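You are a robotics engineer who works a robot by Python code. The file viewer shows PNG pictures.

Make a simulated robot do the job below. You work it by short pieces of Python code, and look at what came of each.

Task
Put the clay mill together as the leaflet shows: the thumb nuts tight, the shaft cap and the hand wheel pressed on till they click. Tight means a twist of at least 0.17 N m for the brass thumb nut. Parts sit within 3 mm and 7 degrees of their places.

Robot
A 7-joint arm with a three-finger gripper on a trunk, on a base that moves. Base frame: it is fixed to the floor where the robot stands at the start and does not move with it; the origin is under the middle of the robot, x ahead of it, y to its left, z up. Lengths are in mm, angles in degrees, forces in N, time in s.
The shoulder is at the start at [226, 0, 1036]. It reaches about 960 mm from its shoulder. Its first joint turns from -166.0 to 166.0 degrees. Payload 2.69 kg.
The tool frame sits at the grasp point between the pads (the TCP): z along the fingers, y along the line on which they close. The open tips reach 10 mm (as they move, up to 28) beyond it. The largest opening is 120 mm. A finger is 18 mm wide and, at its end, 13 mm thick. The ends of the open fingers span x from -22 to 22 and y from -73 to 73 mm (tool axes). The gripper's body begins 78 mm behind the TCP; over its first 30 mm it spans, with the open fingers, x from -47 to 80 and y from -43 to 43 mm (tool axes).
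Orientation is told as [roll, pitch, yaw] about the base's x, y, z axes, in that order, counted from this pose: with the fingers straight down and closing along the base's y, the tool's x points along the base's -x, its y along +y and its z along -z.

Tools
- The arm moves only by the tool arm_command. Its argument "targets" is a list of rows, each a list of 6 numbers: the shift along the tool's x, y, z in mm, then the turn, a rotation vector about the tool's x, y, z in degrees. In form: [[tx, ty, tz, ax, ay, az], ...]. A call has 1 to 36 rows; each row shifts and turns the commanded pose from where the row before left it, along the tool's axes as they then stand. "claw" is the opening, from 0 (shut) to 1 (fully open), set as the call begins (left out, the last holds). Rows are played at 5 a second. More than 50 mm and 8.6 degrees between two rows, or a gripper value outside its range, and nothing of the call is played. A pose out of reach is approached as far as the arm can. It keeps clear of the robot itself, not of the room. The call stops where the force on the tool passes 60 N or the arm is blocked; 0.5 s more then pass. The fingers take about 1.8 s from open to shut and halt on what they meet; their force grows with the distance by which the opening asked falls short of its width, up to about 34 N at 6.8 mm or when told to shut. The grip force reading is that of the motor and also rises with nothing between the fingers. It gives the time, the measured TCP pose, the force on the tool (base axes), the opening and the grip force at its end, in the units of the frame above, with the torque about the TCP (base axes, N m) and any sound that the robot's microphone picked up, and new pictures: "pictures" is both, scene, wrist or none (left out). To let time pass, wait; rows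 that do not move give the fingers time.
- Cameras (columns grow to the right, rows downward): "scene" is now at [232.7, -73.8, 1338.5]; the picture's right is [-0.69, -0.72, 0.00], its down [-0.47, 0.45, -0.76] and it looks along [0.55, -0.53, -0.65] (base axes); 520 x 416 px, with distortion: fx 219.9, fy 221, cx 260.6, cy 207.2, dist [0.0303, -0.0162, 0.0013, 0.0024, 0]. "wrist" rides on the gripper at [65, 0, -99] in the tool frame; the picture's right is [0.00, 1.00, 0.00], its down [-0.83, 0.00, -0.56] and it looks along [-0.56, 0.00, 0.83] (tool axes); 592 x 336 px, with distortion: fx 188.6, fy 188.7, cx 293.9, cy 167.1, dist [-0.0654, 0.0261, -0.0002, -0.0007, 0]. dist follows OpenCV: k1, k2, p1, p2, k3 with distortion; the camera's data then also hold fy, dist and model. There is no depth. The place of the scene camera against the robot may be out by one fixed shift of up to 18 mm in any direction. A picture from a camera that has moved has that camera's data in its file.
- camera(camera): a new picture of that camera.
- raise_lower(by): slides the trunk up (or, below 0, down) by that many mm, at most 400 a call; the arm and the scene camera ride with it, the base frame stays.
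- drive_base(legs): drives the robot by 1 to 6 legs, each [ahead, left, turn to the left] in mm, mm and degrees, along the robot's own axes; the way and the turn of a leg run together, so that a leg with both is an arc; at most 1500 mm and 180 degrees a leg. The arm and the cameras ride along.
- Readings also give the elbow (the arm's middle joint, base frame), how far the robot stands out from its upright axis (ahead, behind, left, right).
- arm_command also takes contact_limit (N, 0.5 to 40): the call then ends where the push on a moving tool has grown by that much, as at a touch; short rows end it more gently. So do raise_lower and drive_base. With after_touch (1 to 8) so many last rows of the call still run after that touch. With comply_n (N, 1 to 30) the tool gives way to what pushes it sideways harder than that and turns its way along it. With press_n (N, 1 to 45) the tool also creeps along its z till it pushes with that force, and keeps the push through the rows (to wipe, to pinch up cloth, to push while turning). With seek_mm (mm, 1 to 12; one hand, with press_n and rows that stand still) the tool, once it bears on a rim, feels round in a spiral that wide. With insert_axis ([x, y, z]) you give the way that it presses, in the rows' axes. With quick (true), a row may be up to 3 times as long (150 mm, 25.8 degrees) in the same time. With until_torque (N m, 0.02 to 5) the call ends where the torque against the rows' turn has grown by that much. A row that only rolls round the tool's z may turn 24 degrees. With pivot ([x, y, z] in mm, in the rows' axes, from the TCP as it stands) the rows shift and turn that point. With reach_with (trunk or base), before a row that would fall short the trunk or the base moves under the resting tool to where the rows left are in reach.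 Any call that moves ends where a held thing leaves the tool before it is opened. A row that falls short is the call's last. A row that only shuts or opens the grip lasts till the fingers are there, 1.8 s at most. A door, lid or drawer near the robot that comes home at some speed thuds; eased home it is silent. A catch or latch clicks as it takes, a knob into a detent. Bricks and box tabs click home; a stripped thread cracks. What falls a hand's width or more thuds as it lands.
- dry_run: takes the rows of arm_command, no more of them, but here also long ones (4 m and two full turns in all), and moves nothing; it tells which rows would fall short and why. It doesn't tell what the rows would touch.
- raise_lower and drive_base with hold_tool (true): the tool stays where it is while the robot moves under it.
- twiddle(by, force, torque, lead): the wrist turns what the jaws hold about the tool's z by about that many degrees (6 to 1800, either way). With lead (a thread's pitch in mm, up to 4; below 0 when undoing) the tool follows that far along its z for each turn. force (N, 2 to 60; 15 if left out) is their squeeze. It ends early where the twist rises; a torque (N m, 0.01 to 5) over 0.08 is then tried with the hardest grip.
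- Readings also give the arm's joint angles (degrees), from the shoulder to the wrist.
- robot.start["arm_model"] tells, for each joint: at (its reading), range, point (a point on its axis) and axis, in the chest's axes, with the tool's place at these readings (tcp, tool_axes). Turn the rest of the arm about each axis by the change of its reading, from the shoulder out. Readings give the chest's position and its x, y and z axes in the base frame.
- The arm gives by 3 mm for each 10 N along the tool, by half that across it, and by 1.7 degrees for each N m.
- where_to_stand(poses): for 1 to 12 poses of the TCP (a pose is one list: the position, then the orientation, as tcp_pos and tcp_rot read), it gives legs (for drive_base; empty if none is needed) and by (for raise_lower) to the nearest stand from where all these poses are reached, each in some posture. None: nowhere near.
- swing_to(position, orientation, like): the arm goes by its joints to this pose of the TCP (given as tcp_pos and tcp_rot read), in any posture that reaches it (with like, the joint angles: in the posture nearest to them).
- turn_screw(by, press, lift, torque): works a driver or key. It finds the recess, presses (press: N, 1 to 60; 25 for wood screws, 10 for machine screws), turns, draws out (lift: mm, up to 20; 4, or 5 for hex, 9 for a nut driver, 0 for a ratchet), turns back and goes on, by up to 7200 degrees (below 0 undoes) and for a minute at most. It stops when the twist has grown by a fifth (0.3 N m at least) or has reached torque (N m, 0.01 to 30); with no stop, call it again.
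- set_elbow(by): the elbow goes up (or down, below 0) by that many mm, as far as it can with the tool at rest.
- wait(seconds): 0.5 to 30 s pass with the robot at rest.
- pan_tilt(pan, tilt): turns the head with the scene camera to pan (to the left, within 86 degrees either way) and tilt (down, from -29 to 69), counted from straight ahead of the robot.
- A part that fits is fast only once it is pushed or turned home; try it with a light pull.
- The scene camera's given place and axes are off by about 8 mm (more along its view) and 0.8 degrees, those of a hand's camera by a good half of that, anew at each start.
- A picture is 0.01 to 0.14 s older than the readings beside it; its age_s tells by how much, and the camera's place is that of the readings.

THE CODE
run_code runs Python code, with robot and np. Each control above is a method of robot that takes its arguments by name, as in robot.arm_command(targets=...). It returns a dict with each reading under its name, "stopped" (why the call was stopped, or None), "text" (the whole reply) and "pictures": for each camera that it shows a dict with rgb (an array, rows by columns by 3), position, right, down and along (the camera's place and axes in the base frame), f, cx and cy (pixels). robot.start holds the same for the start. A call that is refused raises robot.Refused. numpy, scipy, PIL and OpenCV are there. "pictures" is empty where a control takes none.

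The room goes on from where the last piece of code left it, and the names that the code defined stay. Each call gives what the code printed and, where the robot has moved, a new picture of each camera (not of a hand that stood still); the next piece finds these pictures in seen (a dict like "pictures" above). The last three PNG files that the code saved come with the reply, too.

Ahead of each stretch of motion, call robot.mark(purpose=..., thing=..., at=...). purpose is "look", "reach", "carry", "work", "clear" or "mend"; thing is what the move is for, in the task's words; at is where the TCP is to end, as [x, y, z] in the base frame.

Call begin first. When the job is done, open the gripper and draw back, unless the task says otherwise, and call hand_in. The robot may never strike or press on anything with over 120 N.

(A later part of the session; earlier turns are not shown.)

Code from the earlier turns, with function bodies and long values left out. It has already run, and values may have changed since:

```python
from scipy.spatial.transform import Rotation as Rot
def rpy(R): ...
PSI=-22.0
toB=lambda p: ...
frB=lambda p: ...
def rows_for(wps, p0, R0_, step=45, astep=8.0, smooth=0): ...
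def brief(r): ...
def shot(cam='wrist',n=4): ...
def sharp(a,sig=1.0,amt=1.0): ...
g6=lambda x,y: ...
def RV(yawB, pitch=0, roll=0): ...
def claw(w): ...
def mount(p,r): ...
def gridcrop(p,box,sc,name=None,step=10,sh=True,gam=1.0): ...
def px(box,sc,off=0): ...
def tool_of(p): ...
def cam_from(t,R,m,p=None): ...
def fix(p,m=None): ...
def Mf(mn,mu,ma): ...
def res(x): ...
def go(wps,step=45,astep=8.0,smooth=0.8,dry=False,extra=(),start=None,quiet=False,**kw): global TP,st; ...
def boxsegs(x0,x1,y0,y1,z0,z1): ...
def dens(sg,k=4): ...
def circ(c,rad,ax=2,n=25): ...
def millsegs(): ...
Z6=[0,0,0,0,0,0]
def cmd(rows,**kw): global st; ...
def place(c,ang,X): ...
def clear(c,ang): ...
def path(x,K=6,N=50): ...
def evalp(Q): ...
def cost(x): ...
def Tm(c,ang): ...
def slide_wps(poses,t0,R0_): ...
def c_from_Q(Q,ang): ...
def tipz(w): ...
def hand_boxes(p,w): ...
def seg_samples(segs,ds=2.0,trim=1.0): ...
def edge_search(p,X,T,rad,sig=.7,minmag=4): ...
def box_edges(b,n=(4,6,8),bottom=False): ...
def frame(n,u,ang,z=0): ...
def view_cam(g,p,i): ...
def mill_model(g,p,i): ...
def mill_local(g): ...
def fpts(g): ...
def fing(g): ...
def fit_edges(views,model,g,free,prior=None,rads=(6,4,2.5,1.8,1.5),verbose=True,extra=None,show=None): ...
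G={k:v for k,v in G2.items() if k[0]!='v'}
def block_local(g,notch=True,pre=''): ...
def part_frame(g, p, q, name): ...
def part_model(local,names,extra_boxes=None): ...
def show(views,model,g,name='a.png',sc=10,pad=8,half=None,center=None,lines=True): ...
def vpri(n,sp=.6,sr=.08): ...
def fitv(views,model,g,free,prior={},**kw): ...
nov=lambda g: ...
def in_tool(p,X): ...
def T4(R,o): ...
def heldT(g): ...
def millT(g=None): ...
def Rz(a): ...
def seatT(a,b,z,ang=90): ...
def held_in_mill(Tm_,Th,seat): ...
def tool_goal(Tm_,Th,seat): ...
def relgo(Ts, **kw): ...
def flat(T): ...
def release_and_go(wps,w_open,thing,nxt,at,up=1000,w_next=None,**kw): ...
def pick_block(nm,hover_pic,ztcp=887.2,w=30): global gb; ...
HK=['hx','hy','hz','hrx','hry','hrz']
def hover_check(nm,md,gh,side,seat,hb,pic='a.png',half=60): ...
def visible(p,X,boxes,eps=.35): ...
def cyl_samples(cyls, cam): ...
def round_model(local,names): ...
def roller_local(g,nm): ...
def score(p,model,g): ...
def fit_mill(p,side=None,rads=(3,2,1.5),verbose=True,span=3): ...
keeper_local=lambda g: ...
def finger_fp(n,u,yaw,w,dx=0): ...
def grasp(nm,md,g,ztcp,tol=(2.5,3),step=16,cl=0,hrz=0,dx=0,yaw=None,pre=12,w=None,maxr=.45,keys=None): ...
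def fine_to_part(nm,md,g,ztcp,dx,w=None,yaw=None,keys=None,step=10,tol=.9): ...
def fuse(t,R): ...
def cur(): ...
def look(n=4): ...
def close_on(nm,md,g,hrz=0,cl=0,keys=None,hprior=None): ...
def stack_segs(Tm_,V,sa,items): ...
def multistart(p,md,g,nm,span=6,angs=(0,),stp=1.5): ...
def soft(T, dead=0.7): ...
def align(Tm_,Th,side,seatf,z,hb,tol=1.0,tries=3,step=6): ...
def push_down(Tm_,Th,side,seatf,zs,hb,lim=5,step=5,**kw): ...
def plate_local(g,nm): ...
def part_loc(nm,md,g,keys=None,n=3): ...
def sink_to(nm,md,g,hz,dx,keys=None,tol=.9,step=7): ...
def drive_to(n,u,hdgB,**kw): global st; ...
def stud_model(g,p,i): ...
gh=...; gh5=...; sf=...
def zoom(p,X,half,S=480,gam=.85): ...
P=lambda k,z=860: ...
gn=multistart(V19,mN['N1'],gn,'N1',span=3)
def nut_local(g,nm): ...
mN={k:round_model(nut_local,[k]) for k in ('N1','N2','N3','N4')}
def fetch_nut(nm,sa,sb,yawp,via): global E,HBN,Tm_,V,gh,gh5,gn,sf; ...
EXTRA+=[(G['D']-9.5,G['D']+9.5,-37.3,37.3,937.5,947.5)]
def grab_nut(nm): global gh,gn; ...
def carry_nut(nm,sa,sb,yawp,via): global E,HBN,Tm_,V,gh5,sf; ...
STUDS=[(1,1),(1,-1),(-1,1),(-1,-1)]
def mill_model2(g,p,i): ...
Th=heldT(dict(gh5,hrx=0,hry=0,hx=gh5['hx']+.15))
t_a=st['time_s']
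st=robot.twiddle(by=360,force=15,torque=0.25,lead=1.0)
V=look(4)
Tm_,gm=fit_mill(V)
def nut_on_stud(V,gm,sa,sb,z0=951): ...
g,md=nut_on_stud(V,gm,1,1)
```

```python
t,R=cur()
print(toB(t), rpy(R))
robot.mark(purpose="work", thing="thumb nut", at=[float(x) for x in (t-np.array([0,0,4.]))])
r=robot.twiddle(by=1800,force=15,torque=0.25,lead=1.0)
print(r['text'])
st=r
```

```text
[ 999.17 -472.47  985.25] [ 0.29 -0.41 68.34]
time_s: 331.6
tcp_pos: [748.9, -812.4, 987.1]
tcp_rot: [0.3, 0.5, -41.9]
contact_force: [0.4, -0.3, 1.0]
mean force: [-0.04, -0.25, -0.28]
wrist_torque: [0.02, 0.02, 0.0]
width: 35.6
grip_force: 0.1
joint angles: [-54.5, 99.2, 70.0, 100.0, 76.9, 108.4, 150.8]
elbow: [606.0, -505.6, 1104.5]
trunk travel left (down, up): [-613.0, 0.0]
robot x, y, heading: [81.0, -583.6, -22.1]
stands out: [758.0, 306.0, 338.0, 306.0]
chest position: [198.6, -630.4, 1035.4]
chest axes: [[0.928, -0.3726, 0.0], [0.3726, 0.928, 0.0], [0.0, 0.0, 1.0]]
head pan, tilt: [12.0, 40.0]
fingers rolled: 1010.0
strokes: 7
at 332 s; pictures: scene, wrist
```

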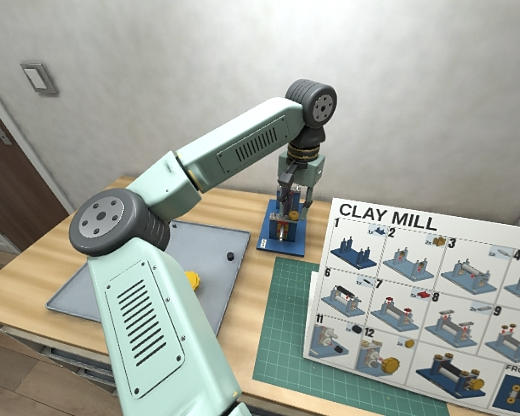

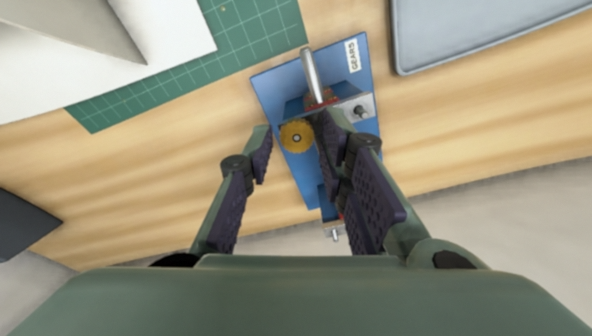

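```python
print({k:v for k,v in r.items() if k not in ('text','pictures')})
t,R=cur(); print(toB(t), rpy(R))
import inspect
V=look(3)
print(V.keys())
from PIL import Image
Image.fromarray(V['rgb']).crop((230,60,400,180)).resize((1190,840),Image.BICUBIC).save('a.png')
```

```text
{'stopped': None, 'time_s': 331.6, 'tcp_pos': [748.9, -812.4, 987.1], 'tcp_rot': [0.3, 0.5, -41.9], 'contact_force': [0.4, -0.3, 1.0], 'mean force': [-0.04, -0.25, -0.28], 'wrist_torque': [0.02, 0.02, 0.0], 'width': 35.6, 'grip_force': 0.1, 'joint angles': [-54.5, 99.2, 70.0, 100.0, 76.9, 108.4, 150.8], 'elbow': [606.0, -505.6, 1104.5], 'trunk travel left (down, up)': [-613.0, 0.0], 'robot x, y, heading': [81.0, -583.6, -22.1], 'stands out': [758.0, 306.0, 338.0, 306.0], 'chest position': [198.6, -630.4, 1035.4], 'chest axes': [[0.928, -0.3726, 0.0], [0.3726, 0.928, 0.0], [0.0, 0.0, 1.0]], 'head pan, tilt': [12.0, 40.0], 'fingers rolled': 1010.0, 'strokes': 7}
[ 999.45 -472.84  987.34] [  0.27   0.59 -41.98]
dict_keys(['position', 'right', 'down', 'along', 'f', 'cx', 'cy', 'fy', 'dist', 'model', 'age_s', 'rgb', 'fixed', 'raw', 't', 'R', 'w', 'r'])
at 332 s; pictures: a.png
```

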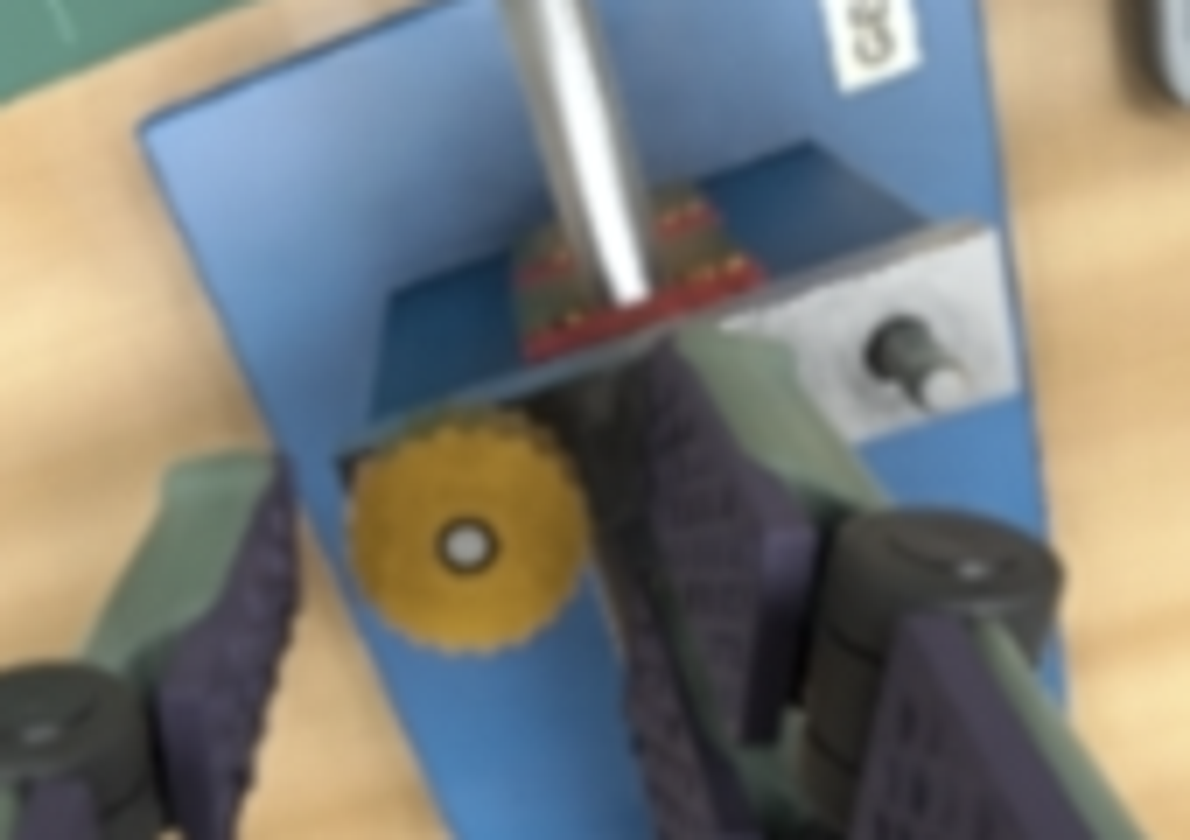

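```python
print(gn); print(STUDS, EXTRA)
Tm_,gm=fit_mill(V)
g,md=nut_on_stud(V,gm,1,1)
a=show([V],md,g,'a.png',half=40)
```

```text
{'nR': 12.75, 'nH': 12.372271406909185, 'nr': 3.0347786421183787, 'ztray': 854.0017809453926, 'N1n': 874.0871839866121, 'N1u': -287.5925638982078, 'N2n': 850.850174485362, 'N2u': -151.9890755459022, 'N3n': 841.175304599285, 'N3u': -56.03314903874443, 'N4n': 727.0424197033755, 'N4u': -189.8845821831018, 'N1a': 62, 'N2a': 0, 'N3a': 0, 'N4a': 0, '_r': 0.2843316792165107, 'nH0': 3.5}
[(1, 1), (1, -1), (-1, 1), (-1, -1)] [(-75.52525321674138, -56.12525321674137, -14.2, 14.2, 874.6862397230143, 896.6862397230143), (56.12525321674137, 75.52525321674138, -14.2, 14.2, 874.6862397230143, 896.6862397230143), (-56, 56, -15.5, 15.5, 875, 906.5), (-80, 103, -5.5, 5.5, 886, 896.5), (-75.52525321674138, -56.12525321674137, -14.2, 14.2, 874.6862397230143, 907), (56.12525321674137, 75.52525321674138, -14.2, 14.2, 874.6862397230143, 907), (-75.52525321674138, -56.12525321674137, -14.2, 14.2, 874.6862397230143, 929), (56.12525321674137, 75.52525321674138, -14.2, 14.2, 874.6862397230143, 929), (-56, 56, -15.5, 15.5, 908, 938.7), (-80, 120, -5.5, 5.5, 918, 928.5), (-75.52525321674138, -56.12525321674137, -14.2, 14.2, 874.6862397230143, 939), (56.12525321674137, 75.52525321674138, -14.2, 14.2, 874.6862397230143, 939)]
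mill fit 167: 1064.69 -447.83 -179.70 dz -1.27
nut bottom z 947.10 in tool [ 0.05 -0.3  38.97] fit 0.39
at 332 s; pictures: a.png
```

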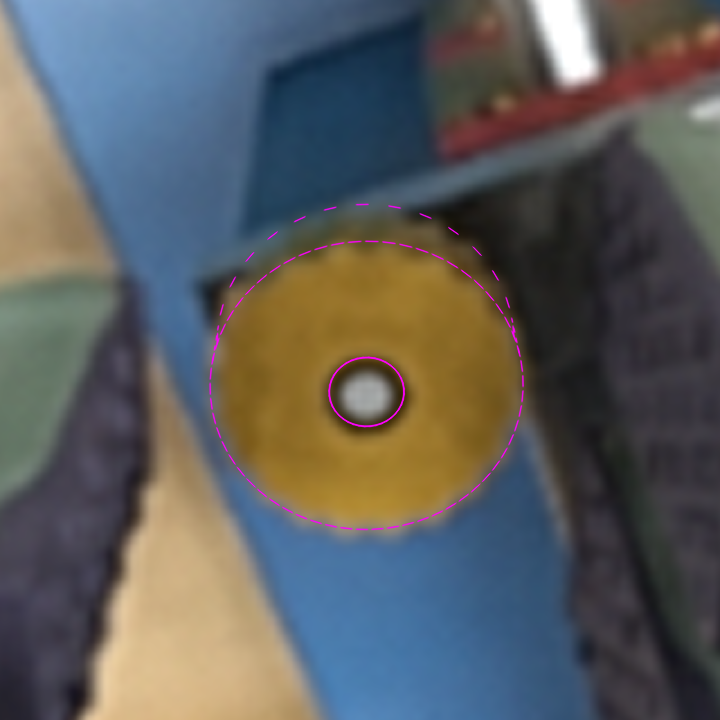

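```python
t,R=cur()
robot.mark(purpose="work", thing="thumb nut", at=[float(x) for x in (t-np.array([0,0,6.3]))])
cmd([[0,0,6.3/5,0,0,-22]]*5)
V=look(3);Tm_,gm=fit_mill(V);g,md=nut_on_stud(V,gm,1,1)
print(toB(V['t']),rpy(V['R']))
a=show([V],md,g,'a.png',half=40)
```

```text
t 333.1 B [ 997.57 -473.37  980.7 ] rot [0.5, -0.3, 68.2] F [0.0, 0.2, -0.6] T [0.01, -0.02, 0.0] w 35.6 g 0.1 stop None
   q [-58.4, 111.8, 81.1, 100.9, 66.7, 94.5, 44.9] elbowB [ 726.04 -241.51 1177.3 ] chestz 1036.9 {"joints allow a turn about the tool's z of": [130.0, -220.0]}
mill fit 225: 1064.91 -447.55 -179.57 dz -0.78
nut bottom z 949.75 in tool [ 0.5  -1.49 30.51] fit 0.36
[ 998.02 -472.5   981.05] [ 0.39 -0.23 68.14]
at 333 s; pictures: scene, wrist, a.png
```

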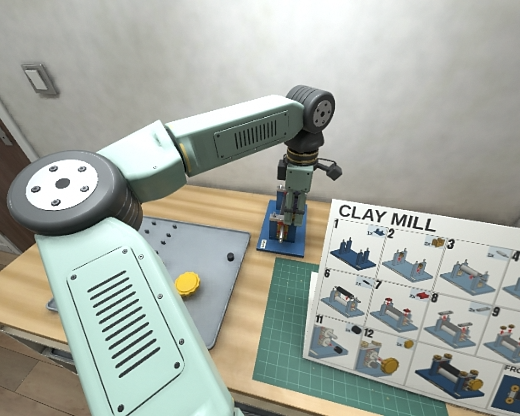

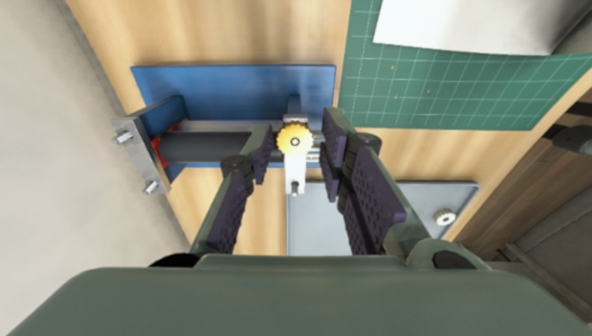

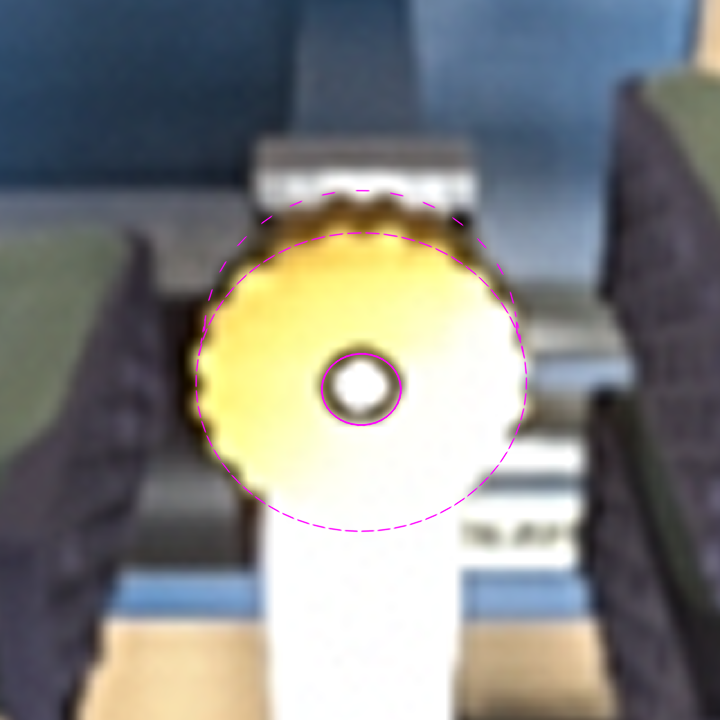

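```python
cmd([[0,-1.1,0.5,0,0,0]])
r=robot.twiddle(by=900,force=15,torque=0.25,lead=1.0);st=r
print(r['text'])
V=look(3);Tm_,gm=fit_mill(V);g,md=nut_on_stud(V,gm,1,1)
print(toB(V['t']),rpy(V['R']))
a=show([V],md,g,'a.png',half=40)
```

```text
t 333.7 B [ 998.81 -473.52  978.9 ] rot [0.4, -0.2, 67.9] F [-0.6, 0.3, -0.3] T [-0.02, 0.01, -0.03] w 35.6 g 0.0 stop None
   q [-58.2, 111.7, 81.2, 100.7, 66.8, 94.5, 45.2] elbowB [ 723.37 -243.99 1175.5 ] chestz 1036.7 {"joints allow a turn about the tool's z of": [130.0, -220.0]}
time_s: 346.5
tcp_pos: [747.6, -813.7, 980.5]
tcp_rot: [0.1, 0.4, -42.0]
contact_force: [-0.4, 0.0, 0.8]
mean force: [-0.16, 0.24, 0.07]
wrist_torque: [-0.02, 0.0, -0.02]
width: 35.1
grip_force: 0.1
joint angles: [-55.6, 100.7, 72.3, 100.8, 75.6, 105.5, 151.2]
elbow: [601.8, -503.8, 1113.3]
trunk travel left (down, up): [-614.0, -1.0]
robot x, y, heading: [81.0, -583.6, -22.1]
stands out: [757.0, 306.0, 339.0, 306.0]
chest position: [197.4, -629.8, 1036.7]
chest axes: [[0.928, -0.3726, 0.0], [0.3726, 0.928, 0.0], [0.0, 0.0, 1.0]]
head pan, tilt: [12.0, 40.0]
fingers rolled: 64.0
strokes: 3
stopped: the twist at the wrist rose to the torque asked for
mill fit 162: 1063.94 -448.65 -179.68 dz -0.93
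nut bottom z 947.26 in tool [-0.59 -0.24 33.  ] fit 0.39
[ 998.02 -473.5   981.19] [  0.1    0.5  -41.89]
at 347 s; pictures: scene, wrist, a.png
```

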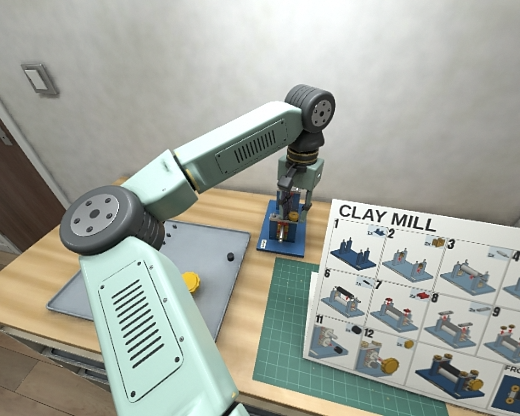

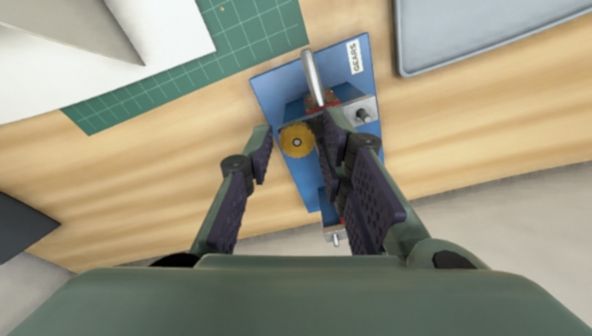

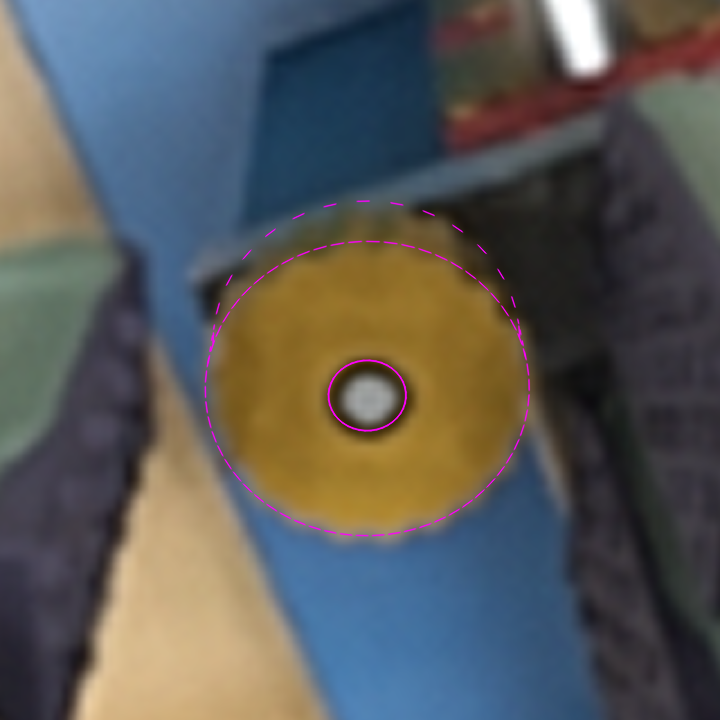

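```python
STUDS.remove((1,1))
def add_nut_occ(sa,sb):
    a,b=sa*G['D'],sb*G['ws'];EXTRA.append((a-12.5,a+12.5,b-12.5,b+12.5,947,960.3))
t0,R0=cur()
pN=frB([gn['N2n'],gn['N2u'],917.])
wps=[(np.array([t0[0],t0[1],1022.]),R0),(frB([905,-270,1015.]),RV(55)),(pN+[0,0,40],RV(80)),(pN,RV(80))]
print(go(wps,dry=True,smooth=.5))
```

```text
11 rows every row is in reach
True
at 347 s; pictures: scene, wrist
```

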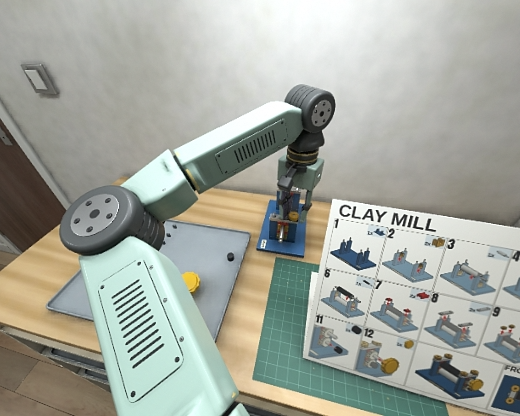

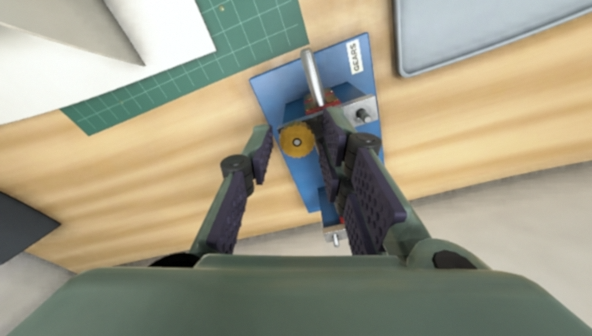

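```python
rows=rows_for(wps,t0,R0,45,8.0,.5)
print(np.round(rows,1))
T=T4(R0,t0)
for x in rows:
    T=T@T4(Rot.from_rotvec(x[3:],degrees=True).as_matrix(),x[:3]);print(toB(T[:3,3]),rpy(T[:3,:3]))
```

```text
[[  8.    7.9 -38.1   0.    0.   -1.3]
 [ 29.5  31.4  -0.6   0.1   0.   -6.7]
 [ 25.9  35.    1.7   0.1   0.   -6.4]
 [ 21.8  37.7   1.6   0.1   0.   -6.4]
 [ 17.5  39.9   1.6   0.1   0.   -6.4]
 [ 12.8  41.3   4.8   0.1   0.   -6.6]
 [  7.3  39.6  16.6   0.1   0.   -7.7]
 [  1.9  39.7  17.9   0.1   0.   -7.7]
 [ -3.2  36.9  19.8   0.1   0.   -7.7]
 [ -2.2   8.2  40.6   0.    0.   -1.1]]
[ 993.48 -463.58 1019.38] [0.   0.   1.26]
[ 975.59 -424.43 1020.31] [0.   0.   7.96]
[ 957.47 -384.79 1018.95] [ 0.    0.   14.39]
[ 939.35 -345.15 1017.58] [ 0.    0.   20.81]
[ 921.23 -305.51 1016.22] [ 0.    0.   27.24]
[ 903.26 -266.21 1011.62] [ 0.    0.   33.87]
[ 886.46 -229.59  995.14] [ 0.    0.   41.56]
[ 869.85 -193.4   977.35] [ 0.    0.   49.23]
[ 854.39 -159.7   957.62] [ 0.    0.   56.92]
[ 850.85 -151.99  917.  ] [ 0.  0. 58.]
at 347 s; pictures: none, as the robot has not moved
```

```python
R0=np.diag([-1.,1,-1])
t0,R_=cur();print(toB(t0),rpy(R_),st['tcp_rot'])
wps=[(np.array([t0[0],t0[1],1025.]),R_),(frB([905,-270,1015.]),RV(50)),(pN+[0,0,40],RV(80)),(pN,RV(80))]
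def path_print(wps,smooth=.5,step=45,astep=8.,start=None):
    p_,Rr=start or cur();T=T4(Rr,p_)
    for x in rows_for(wps,p_,Rr,step,astep,smooth):
        T=T@T4(Rot.from_rotvec(x[3:],degrees=True).as_matrix(),x[:3]);print(toB(T[:3,3]),rpy(T[:3,:3]))
path_print(wps)
print(go(wps,dry=True,smooth=.5))
```

```text
[ 998.02 -473.5   981.19] [  0.1    0.5  -41.89] [0.1, 0.4, -42.0]
[ 996.11 -469.32 1020.85] [  0.1    0.49 -41.17]
[ 987.01 -449.42 1023.82] [  0.12   0.44 -33.62]
[ 976.96 -427.43 1022.74] [  0.13   0.38 -26.07]
[ 966.91 -405.44 1021.66] [  0.14   0.32 -18.51]
[ 956.86 -383.45 1020.57] [  0.13   0.26 -10.96]
[ 946.8  -361.46 1019.49] [ 0.12  0.21 -3.41]
[ 936.75 -339.47 1018.41] [0.1  0.15 4.14]
[ 926.7  -317.48 1017.33] [ 0.08  0.1  11.7 ]
[ 916.65 -295.49 1016.25] [ 0.05  0.05 19.25]
[ 906.36 -272.97 1014.23] [ 0.01  0.01 26.8 ]
[ 893.53 -245.01 1002.72] [ 0.    0.   34.35]
[ 879.9  -215.3   988.12] [ 0.    0.   41.91]
[ 866.27 -185.59  973.51] [ 0.    0.   49.46]
[ 853.72 -158.24  956.69] [ 0.    0.   57.01]
[ 850.85 -151.99  917.  ] [ 0.  0. 58.]
15 rows every row is in reach
True
at 347 s; pictures: scene, wrist
```

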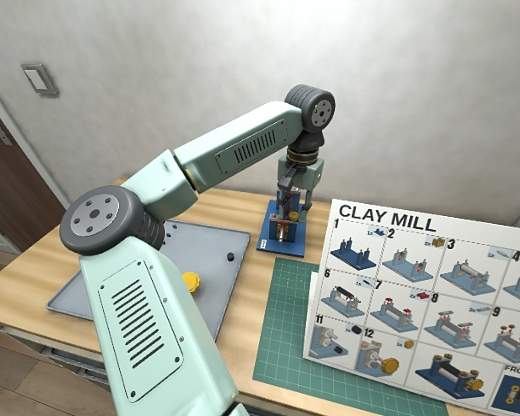

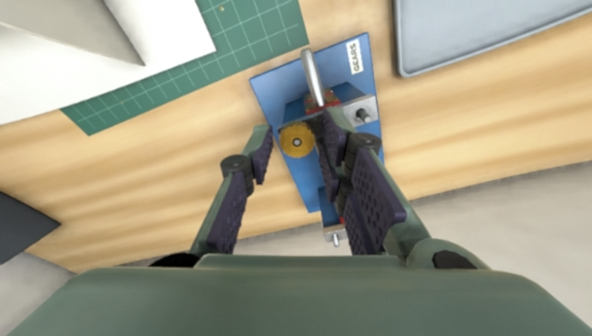

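```python
add_nut_occ(1,1)
robot.mark(purpose="reach",thing="thumb nut",at=[float(x) for x in pN-[0,0,31]])
go(wps,smooth=.5)
V=look(4);gn=multistart(V,mN['N2'],gn,'N2',span=3)
print(gn['N2n'],gn['N2u'],gn['_r'],in_tool(V,frB([gn['N2n'],gn['N2u'],gn['ztray']])))
a=show([V],mN['N2'],gn,'a.png',half=45)
V20=V
```

```text
t 350.6 B [ 852.6  -152.73  915.5 ] rot [0.1, -0.3, 58.1] F [-0.2, -0.2, 1.1] T [0.0, 0.02, 0.02] w 35.1 g 0.0 stop None
   q [-99.9, 101.6, 81.9, 103.6, 77.0, 95.1, 95.1] elbowB [ 491.06 -157.51 1111.3 ] chestz 1035.7 {"joints allow a turn about the tool's z of": [70.0, -120.0]}
   camTCP B [ 852.71 -151.79  916.25] err [ 1.86  0.2  -0.75] rot err [ 0.19  0.   -0.  ]
N2 score 80 851.09 -151.87 -1.29
851.0920684689843 -151.87107999603873 0.25065224902582584 [ 0.54  1.47 62.25]
at 351 s; pictures: scene, wrist, a.png
```

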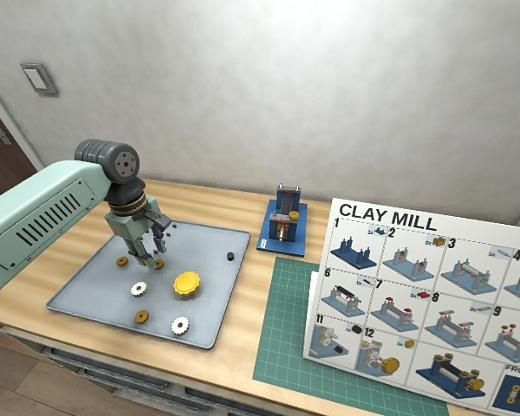

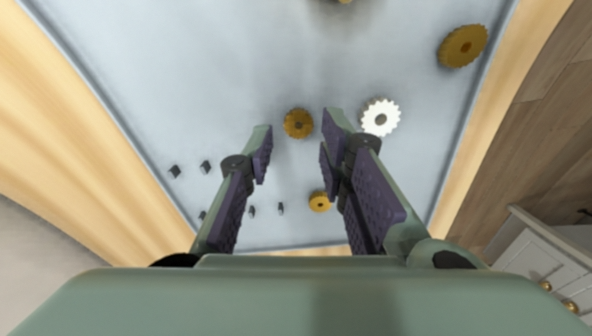

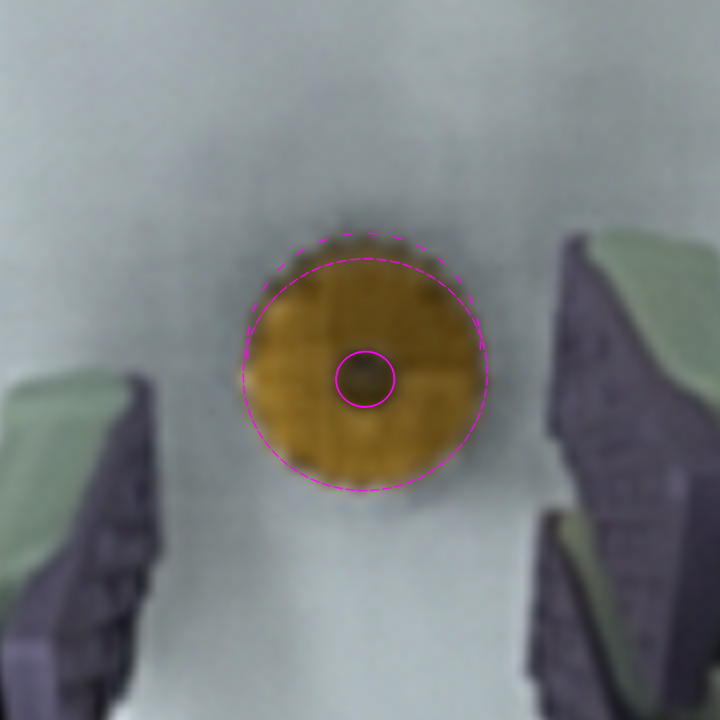

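```python
grab_nut('N2');print({k:round(gh[k],2) for k in HK})
```

```text
part in tool [ 0.55  1.42 62.25] fit 0.32
t 352.1 B [ 848.07 -152.73  887.8 ] rot [0.1, -0.3, 58.1] F [1.0, -0.3, -0.3] T [-0.05, 0.02, 0.0] w 35.1 g 0.0 stop None
   q [-100.5, 99.5, 84.4, 105.2, 79.6, 92.9, 94.7] elbowB [ 489.82 -157.37 1097.6 ] chestz 1035.7 {"joints allow a turn about the tool's z of": [70.0, -170.0]}
part in tool [-0.49 -1.15 33.75] fit 0.33
t 352.6 B [ 849.88 -150.81  885.7 ] rot [0.1, -0.3, 58.1] F [1.0, -0.1, 0.2] T [-0.03, 0.03, -0.02] w 35.1 g 0.2 stop None
   q [-100.5, 99.4, 84.6, 105.2, 79.8, 92.8, 94.8] elbowB [ 487.23 -154.43 1098.8 ] chestz 1035.7 {"joints allow a turn about the tool's z of": [70.0, -170.0]}
part in tool [ 0.42 -1.49 32.14] fit 0.28
part in tool [ 0.4  -1.47 32.14]
t 353.8 B [ 847.64 -153.55  885.1 ] rot [0.1, -0.3, 58.1] F [0.4, 0.6, 0.2] T [-0.03, 0.0, 0.01] w 23.6 g 34.1 stop None
   q [-100.5, 99.4, 84.6, 105.3, 79.8, 92.8, 94.6] elbowB [ 487.23 -154.43 1098.8 ] chestz 1035.7 {'mean force': [0.14, -0.15, -0.15], "joints allow a turn about the tool's z of": [70.0, -170.0]}
n 91 med|r| 0.41 hx=-0.47(0.21) hy=0.45(0.16) hz=32.38(0.36) hrx=-0.04(0.49) hry=-0.36(0.46) hrz=0.00(0.01)
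{'hx': -0.47, 'hy': 0.45, 'hz': 32.38, 'hrx': -0.04, 'hry': -0.36, 'hrz': 0.0}
at 354 s; pictures: scene, wrist, b.png
```

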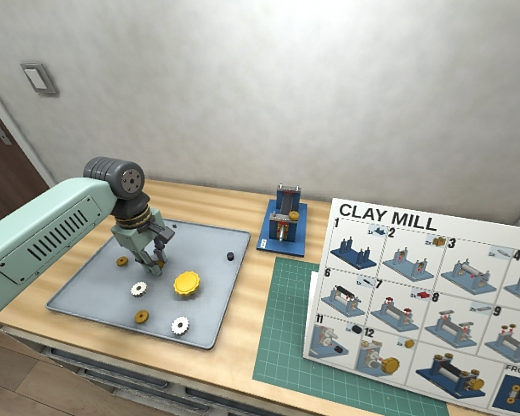

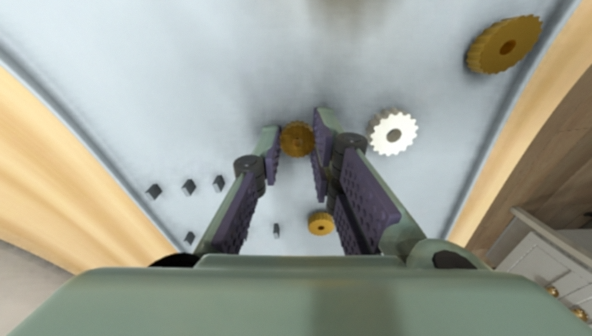

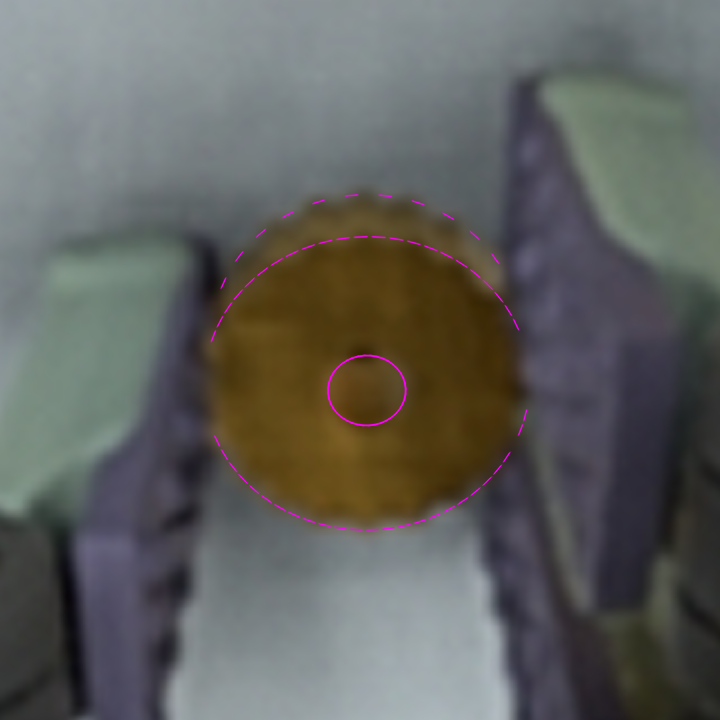

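```python
carry_nut('N2',1,-1,90,[(frB([935,-305,1025.]),RV(86))])
```

```text
9 rows every row is in reach
t 356.1 B [1000.91 -420.79 1002.6 ] rot [0.1, 0.1, 68.4] F [-0.2, -0.5, 0.1] T [-0.06, -0.01, 0.0] w 23.6 g 34.2 stop None
   q [-63.1, 112.7, 79.7, 97.1, 66.0, 96.7, 52.1] elbowB [ 697.36 -230.33 1181.1 ] chestz 1037.0 {"joints allow a turn about the tool's z of": [120.0, -230.0]}
   camTCP B [1002.05 -420.31 1002.85] err [ 2.46  3.35 -0.13] rot err [-0.02  0.16  0.03]
mill fit 218: 1064.61 -446.62 -179.65 dz -1.70
n 92 med|r| 0.19 hx=-0.58(0.18) hy=0.45(0.13) hz=32.31(0.28) hrx=-0.02(0.48) hry=-0.17(0.45) hrz=0.00(0.01)
held part vs seat: xyz [-2.39  2.87  8.24] rot [-0.19 -0.14  0.04]
at 356 s; pictures: scene, wrist, a.png
```

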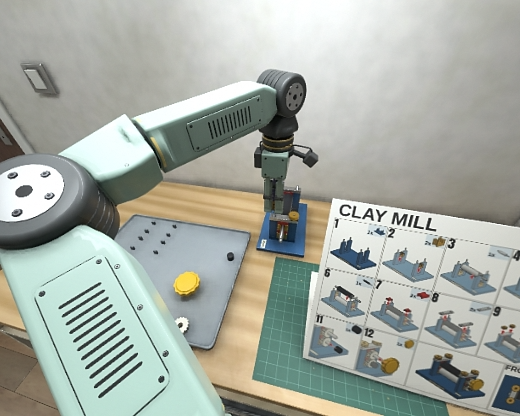

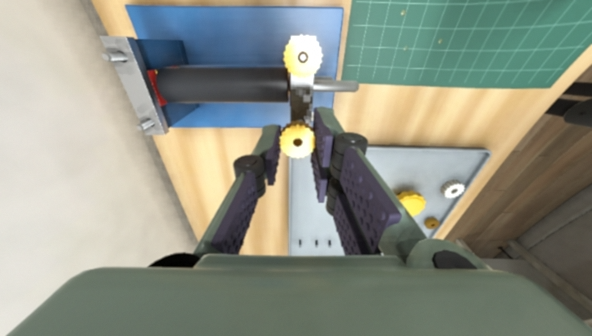

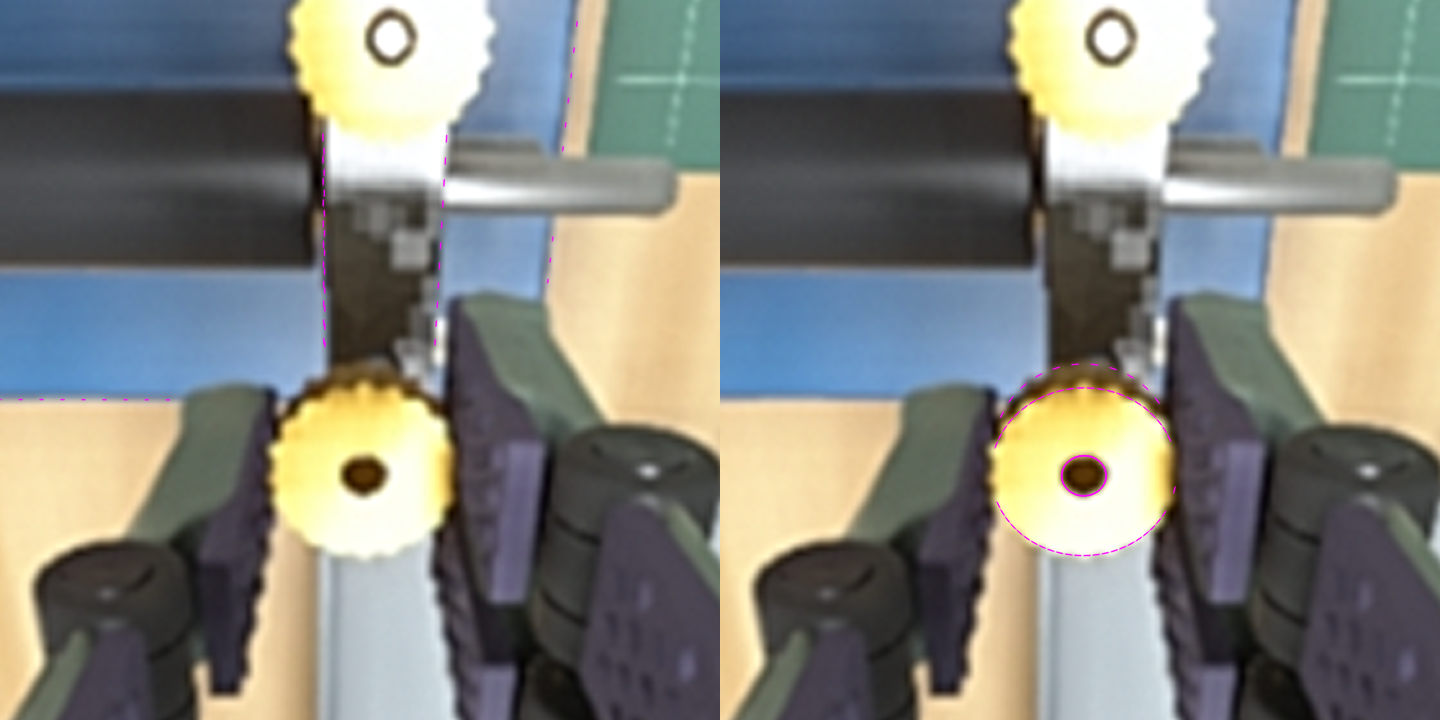

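```python
Th=heldT(dict(gh5,hrx=0,hry=0,hx=gh5['hx']+.15))
Tm_,gm,V,E=align(Tm_,Th,1,sf,2.5,HBN)
a=show([V],mill_model2,gm,'a.png',half=60,center=(297,120))
```

```text
mill fit 202: 1064.99 -447.97 -179.67 dz -0.97
held part vs seat: xyz [-0.65 -1.49  3.89] rot [-0.05 -0.02  0.02]
mill fit 202: 1064.94 -448.05 -179.62 dz 0.02
held part vs seat: xyz [ 0.31 -0.14  2.68] rot [0.46 0.05 0.01]
at 357 s; pictures: scene, wrist, a.png
```

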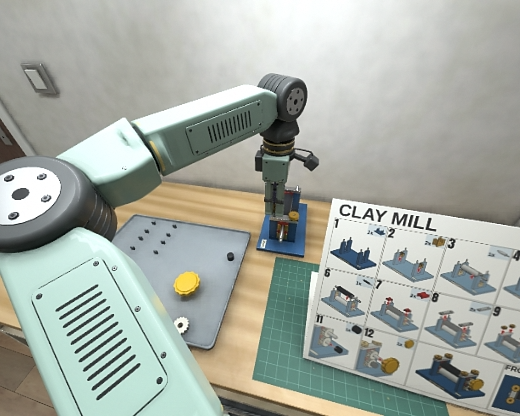

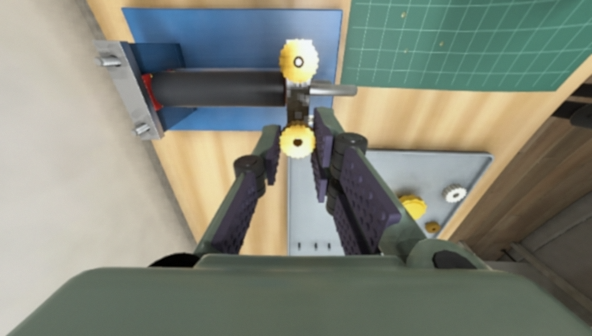

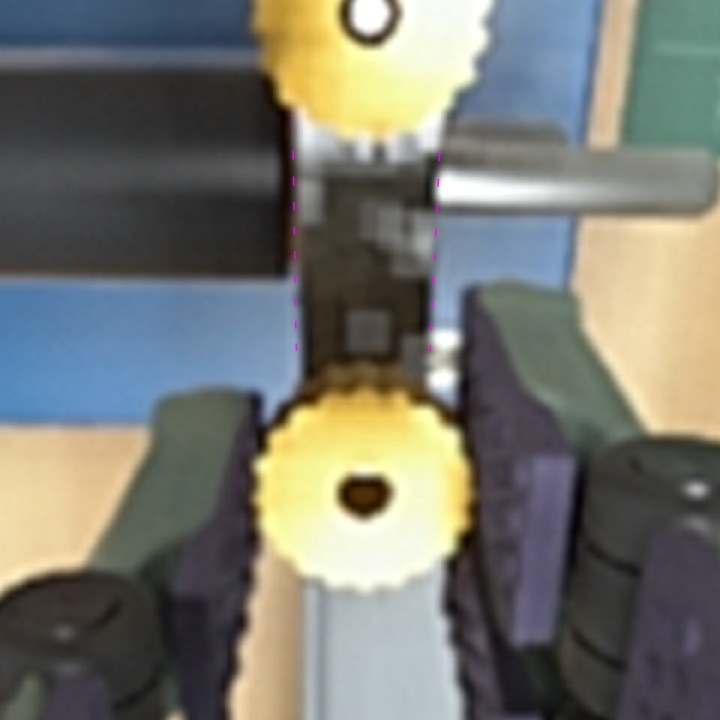

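```python
sf2=lambda z: sf(z)@T4(np.eye(3),[-.4,0,0])
Tm_,gm,V,E=push_down(Tm_,Th,1,sf2,[1,-12],HBN,lim=3,step=1.5)
a=show([V],mill_model2,gm,'a.png',half=45,center=(297,130))
```

```text
t 359.9 B [ 998.34 -422.69  982.1 ] rot [0.1, 0.1, 68.4] F [-0.5, 0.2, 0.0] T [0.04, -0.01, 0.0] w 23.3 g 33.5 stop stopped in row 10: the force on the tool changed by as much as was asked; the commanded pose now lies on the row's line, as far along as the tool got
   q [-63.6, 111.5, 80.8, 99.3, 67.1, 95.0, 51.2] elbowB [ 699.59 -228.36 1172.  ] chestz 1037.0 {"joints allow a turn about the tool's z of": [120.0, -230.0], 'stopped in row 10': "the force on the tool changed by as much as was asked; the commanded pose now lies on the row's line, as far along as the tool got"}
   camTCP B [ 998.79 -422.09  983.26] err [-0.45  1.95  2.37] rot err [-0.12  0.02  0.03]
mill fit 188: 1064.39 -447.12 -179.68 dz -0.46
held part vs seat: xyz [ -0.47  -0.07 -10.11] rot [ 0.04 -0.09  0.08]
at 360 s; pictures: scene, wrist, a.png
```

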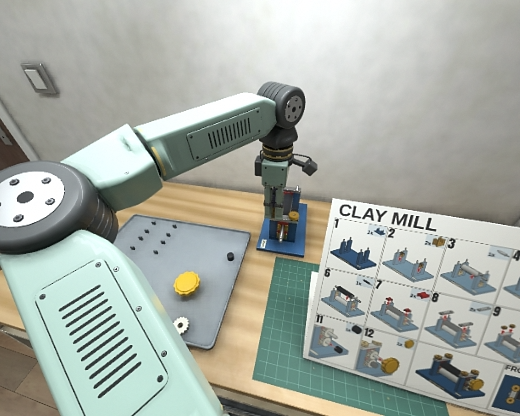

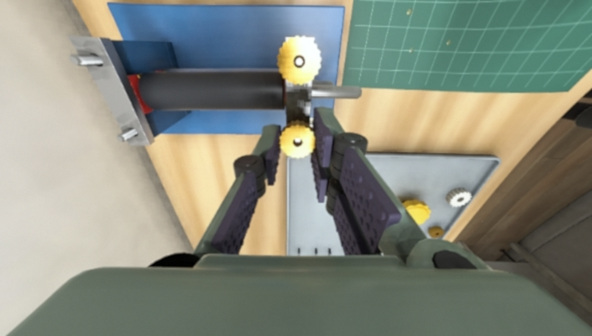

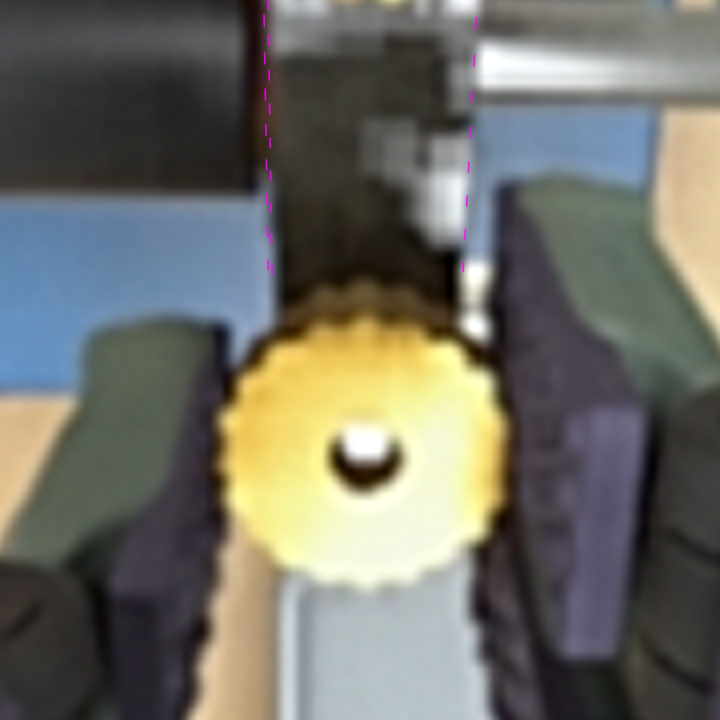

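```python
STUDS.remove((1,-1))
def yawB(): return (st['tcp_rot'][2]-PSI+180)%360-180
TURNED=0
def sh(r):
    print('t %.1f B'%r['time_s'],np.round(toB(np.array(r['tcp_pos'])),1),'yawB %.1f'%yawB(),'F',r['contact_force'],'Tz',r['wrist_torque'][2],'w',r['width'],'g',r['grip_force'],'q7',r['joint angles'][6],'stop',r['stopped'],{k:v for k,v in r.items() if 'sound' in k or 'hear' in k})
def turn_cw(to,close=True,wq=21.3,tq=.15,lead=1.0,per=23,d0=(0,0,0)):
    global st,TURNED
    y0=yawB();a=y0-to;n=int(np.ceil(a/per))
    rows=([[d0[0],d0[1],d0[2],0,0,0]] if close else [])+[[0,0,lead*a/n/360,0,0,a/n]]*n
    st=robot.arm_command(targets=[[float(v) for v in x] for x in rows],until_torque=tq,**({'claw':claw(wq)} if close else {}))
    TURNED+=y0-yawB();sh(st);return st
def swing_back(to,wo=33,dz=0):
    global st
    a=to-yawB();n=int(np.ceil(a/23.5))
    st=robot.arm_command(targets=[Z6]+[[0,0,float(dz/n),0,0,float(-a/n)]]*n,claw=claw(wo));sh(st);return st
t0,R_=cur()
robot.mark(purpose="work",thing="thumb nut",at=[float(x) for x in t0-[0,0,3.5]])
turn_cw(-16,close=False)
if not st['stopped']:
    swing_back(120)
    V=look(3);Tm_,gm=fit_mill(V);g,md=nut_on_stud(V,gm,1,-1)
    a=show([V],md,g,'a.png',half=50)
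print(TURNED)
```

```text
t 361.4 B [ 998.8 -423.8  982.2] yawB -16.6 F [-0.1, -1.5, 0.9] Tz 0.03 w 23.3 g 33.7 q7 155.4 stop None {}
t 364.2 B [ 998.6 -424.3  984. ] yawB 120.5 F [0.4, 0.0, 0.1] Tz 0.01 w 33.1 g 0.1 q7 21.4 stop None {}
mill fit 118: 1064.57 -447.53 -179.63 dz -1.06
nut bottom z 951.65 in tool [-0.72  0.14 31.96] fit 0.37
106.99999999999997
at 364 s; pictures: scene, wrist, a.png
```

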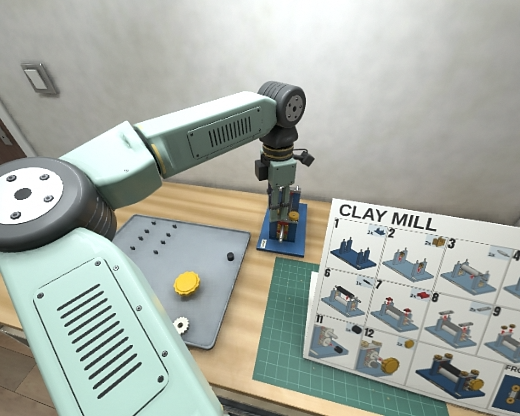

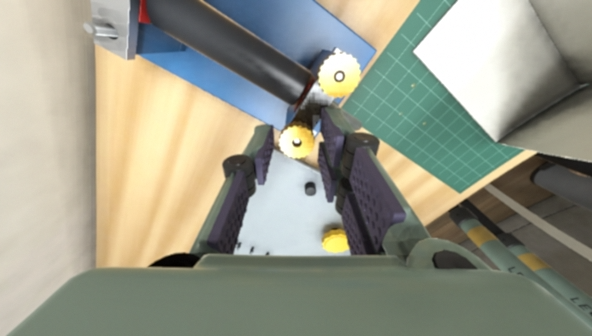

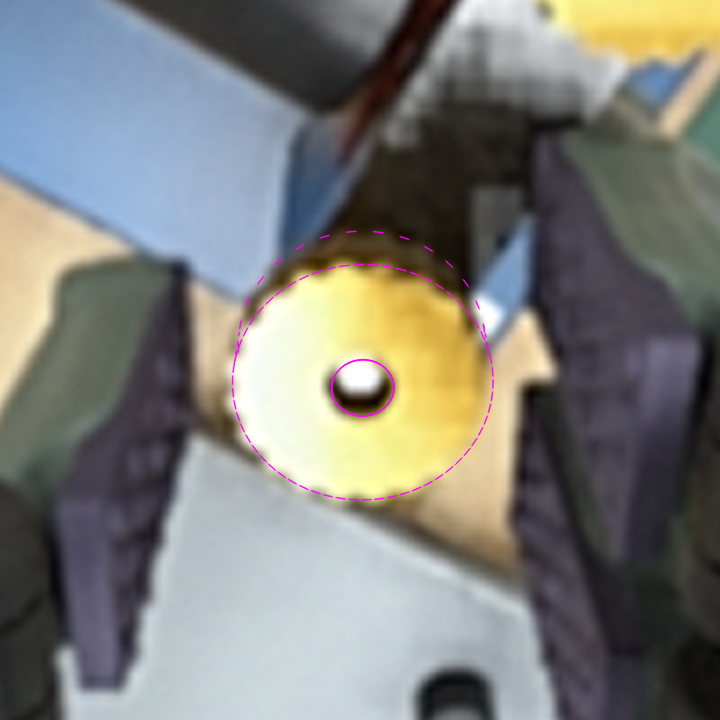

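```python
def run_down(c0,lo=-16,hi=120,maxturn=1700,z0=982.8):
    while TURNED<maxturn:
        turn_cw(lo)
        if st['stopped']: return
        t_,R_=cur()
        dz=float(np.clip(t_[2]-(z0-min(TURNED,1450)/360),-1,2))
        swing_back(hi,dz=dz if abs(dz)>.4 else 0)
        if st['stopped']: return
        t_,R_=cur();e=toB(t_)[:2]-c0
        print('    turned %.0f  z %.1f off'%(TURNED,t_[2]),e)
        if np.abs(e).max()>2: return
c0=toB(Mf(gm['mn'],gm['mu'],gm['ma'])([G['D'],-G['ws'],0]))[:2];print(c0,toB(cur()[0]))
run_down(c0,maxturn=600)
V=look(3);Tm_,gm=fit_mill(V);g,md=nut_on_stud(V,gm,1,-1)
a=show([V],md,g,'a.png',half=50)
```

```text
[ 998.59 -423.05] [ 999.25 -423.33  984.66]
t 366.5 B [ 997.9 -424.3  983.1] yawB -16.1 F [0.0, 0.7, 0.6] Tz 0.02 w 23.0 g 5.8 q7 155.1 stop None {}
t 368.6 B [ 998.9 -423.2  981. ] yawB 120.2 F [-0.5, -0.5, -0.4] Tz -0.03 w 32.8 g 0.0 q7 20.9 stop None {}
    turned 244  z 981.7 off [1.32 0.29]
t 370.9 B [ 997.6 -423.3  981. ] yawB -16.5 F [-3.3, 0.5, 0.2] Tz 0.04 w 23.1 g 5.8 q7 155.2 stop None {}
t 373.0 B [ 997.6 -423.2  980.6] yawB 120.4 F [-0.1, 0.0, -0.1] Tz -0.02 w 32.7 g 0.1 q7 21.2 stop None {}
    turned 380  z 980.3 off [-0.32 -0.01]
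t 375.5 B [ 998.2 -423.8  979.9] yawB -16.2 F [1.5, -0.4, 0.8] Tz 0.03 w 23.3 g 7.8 q7 155.2 stop None {}
t 377.7 B [ 998.5 -422.6  979.3] yawB 120.4 F [0.0, -0.6, 0.4] Tz 0.03 w 32.4 g 0.0 q7 21.1 stop None {}
    turned 517  z 980.0 off [0.19 0.73]
t 379.9 B [ 996.8 -424.7  979.7] yawB -16.3 F [-0.9, 0.2, -0.3] Tz -0.01 w 23.2 g 6.6 q7 155.3 stop None {}
t 382.0 B [ 998.4 -424.7  981.9] yawB 120.3 F [1.0, 0.2, -0.5] Tz -0.01 w 32.4 g 0.2 q7 21.8 stop None {}
    turned 654  z 982.1 off [ 0.19 -0.32]
mill fit 122: 1064.33 -447.53 -179.72 dz -1.00
nut bottom z 950.26 in tool [-0.77 -0.08 30.83] fit 0.39
at 382 s; pictures: scene, wrist, a.png
```

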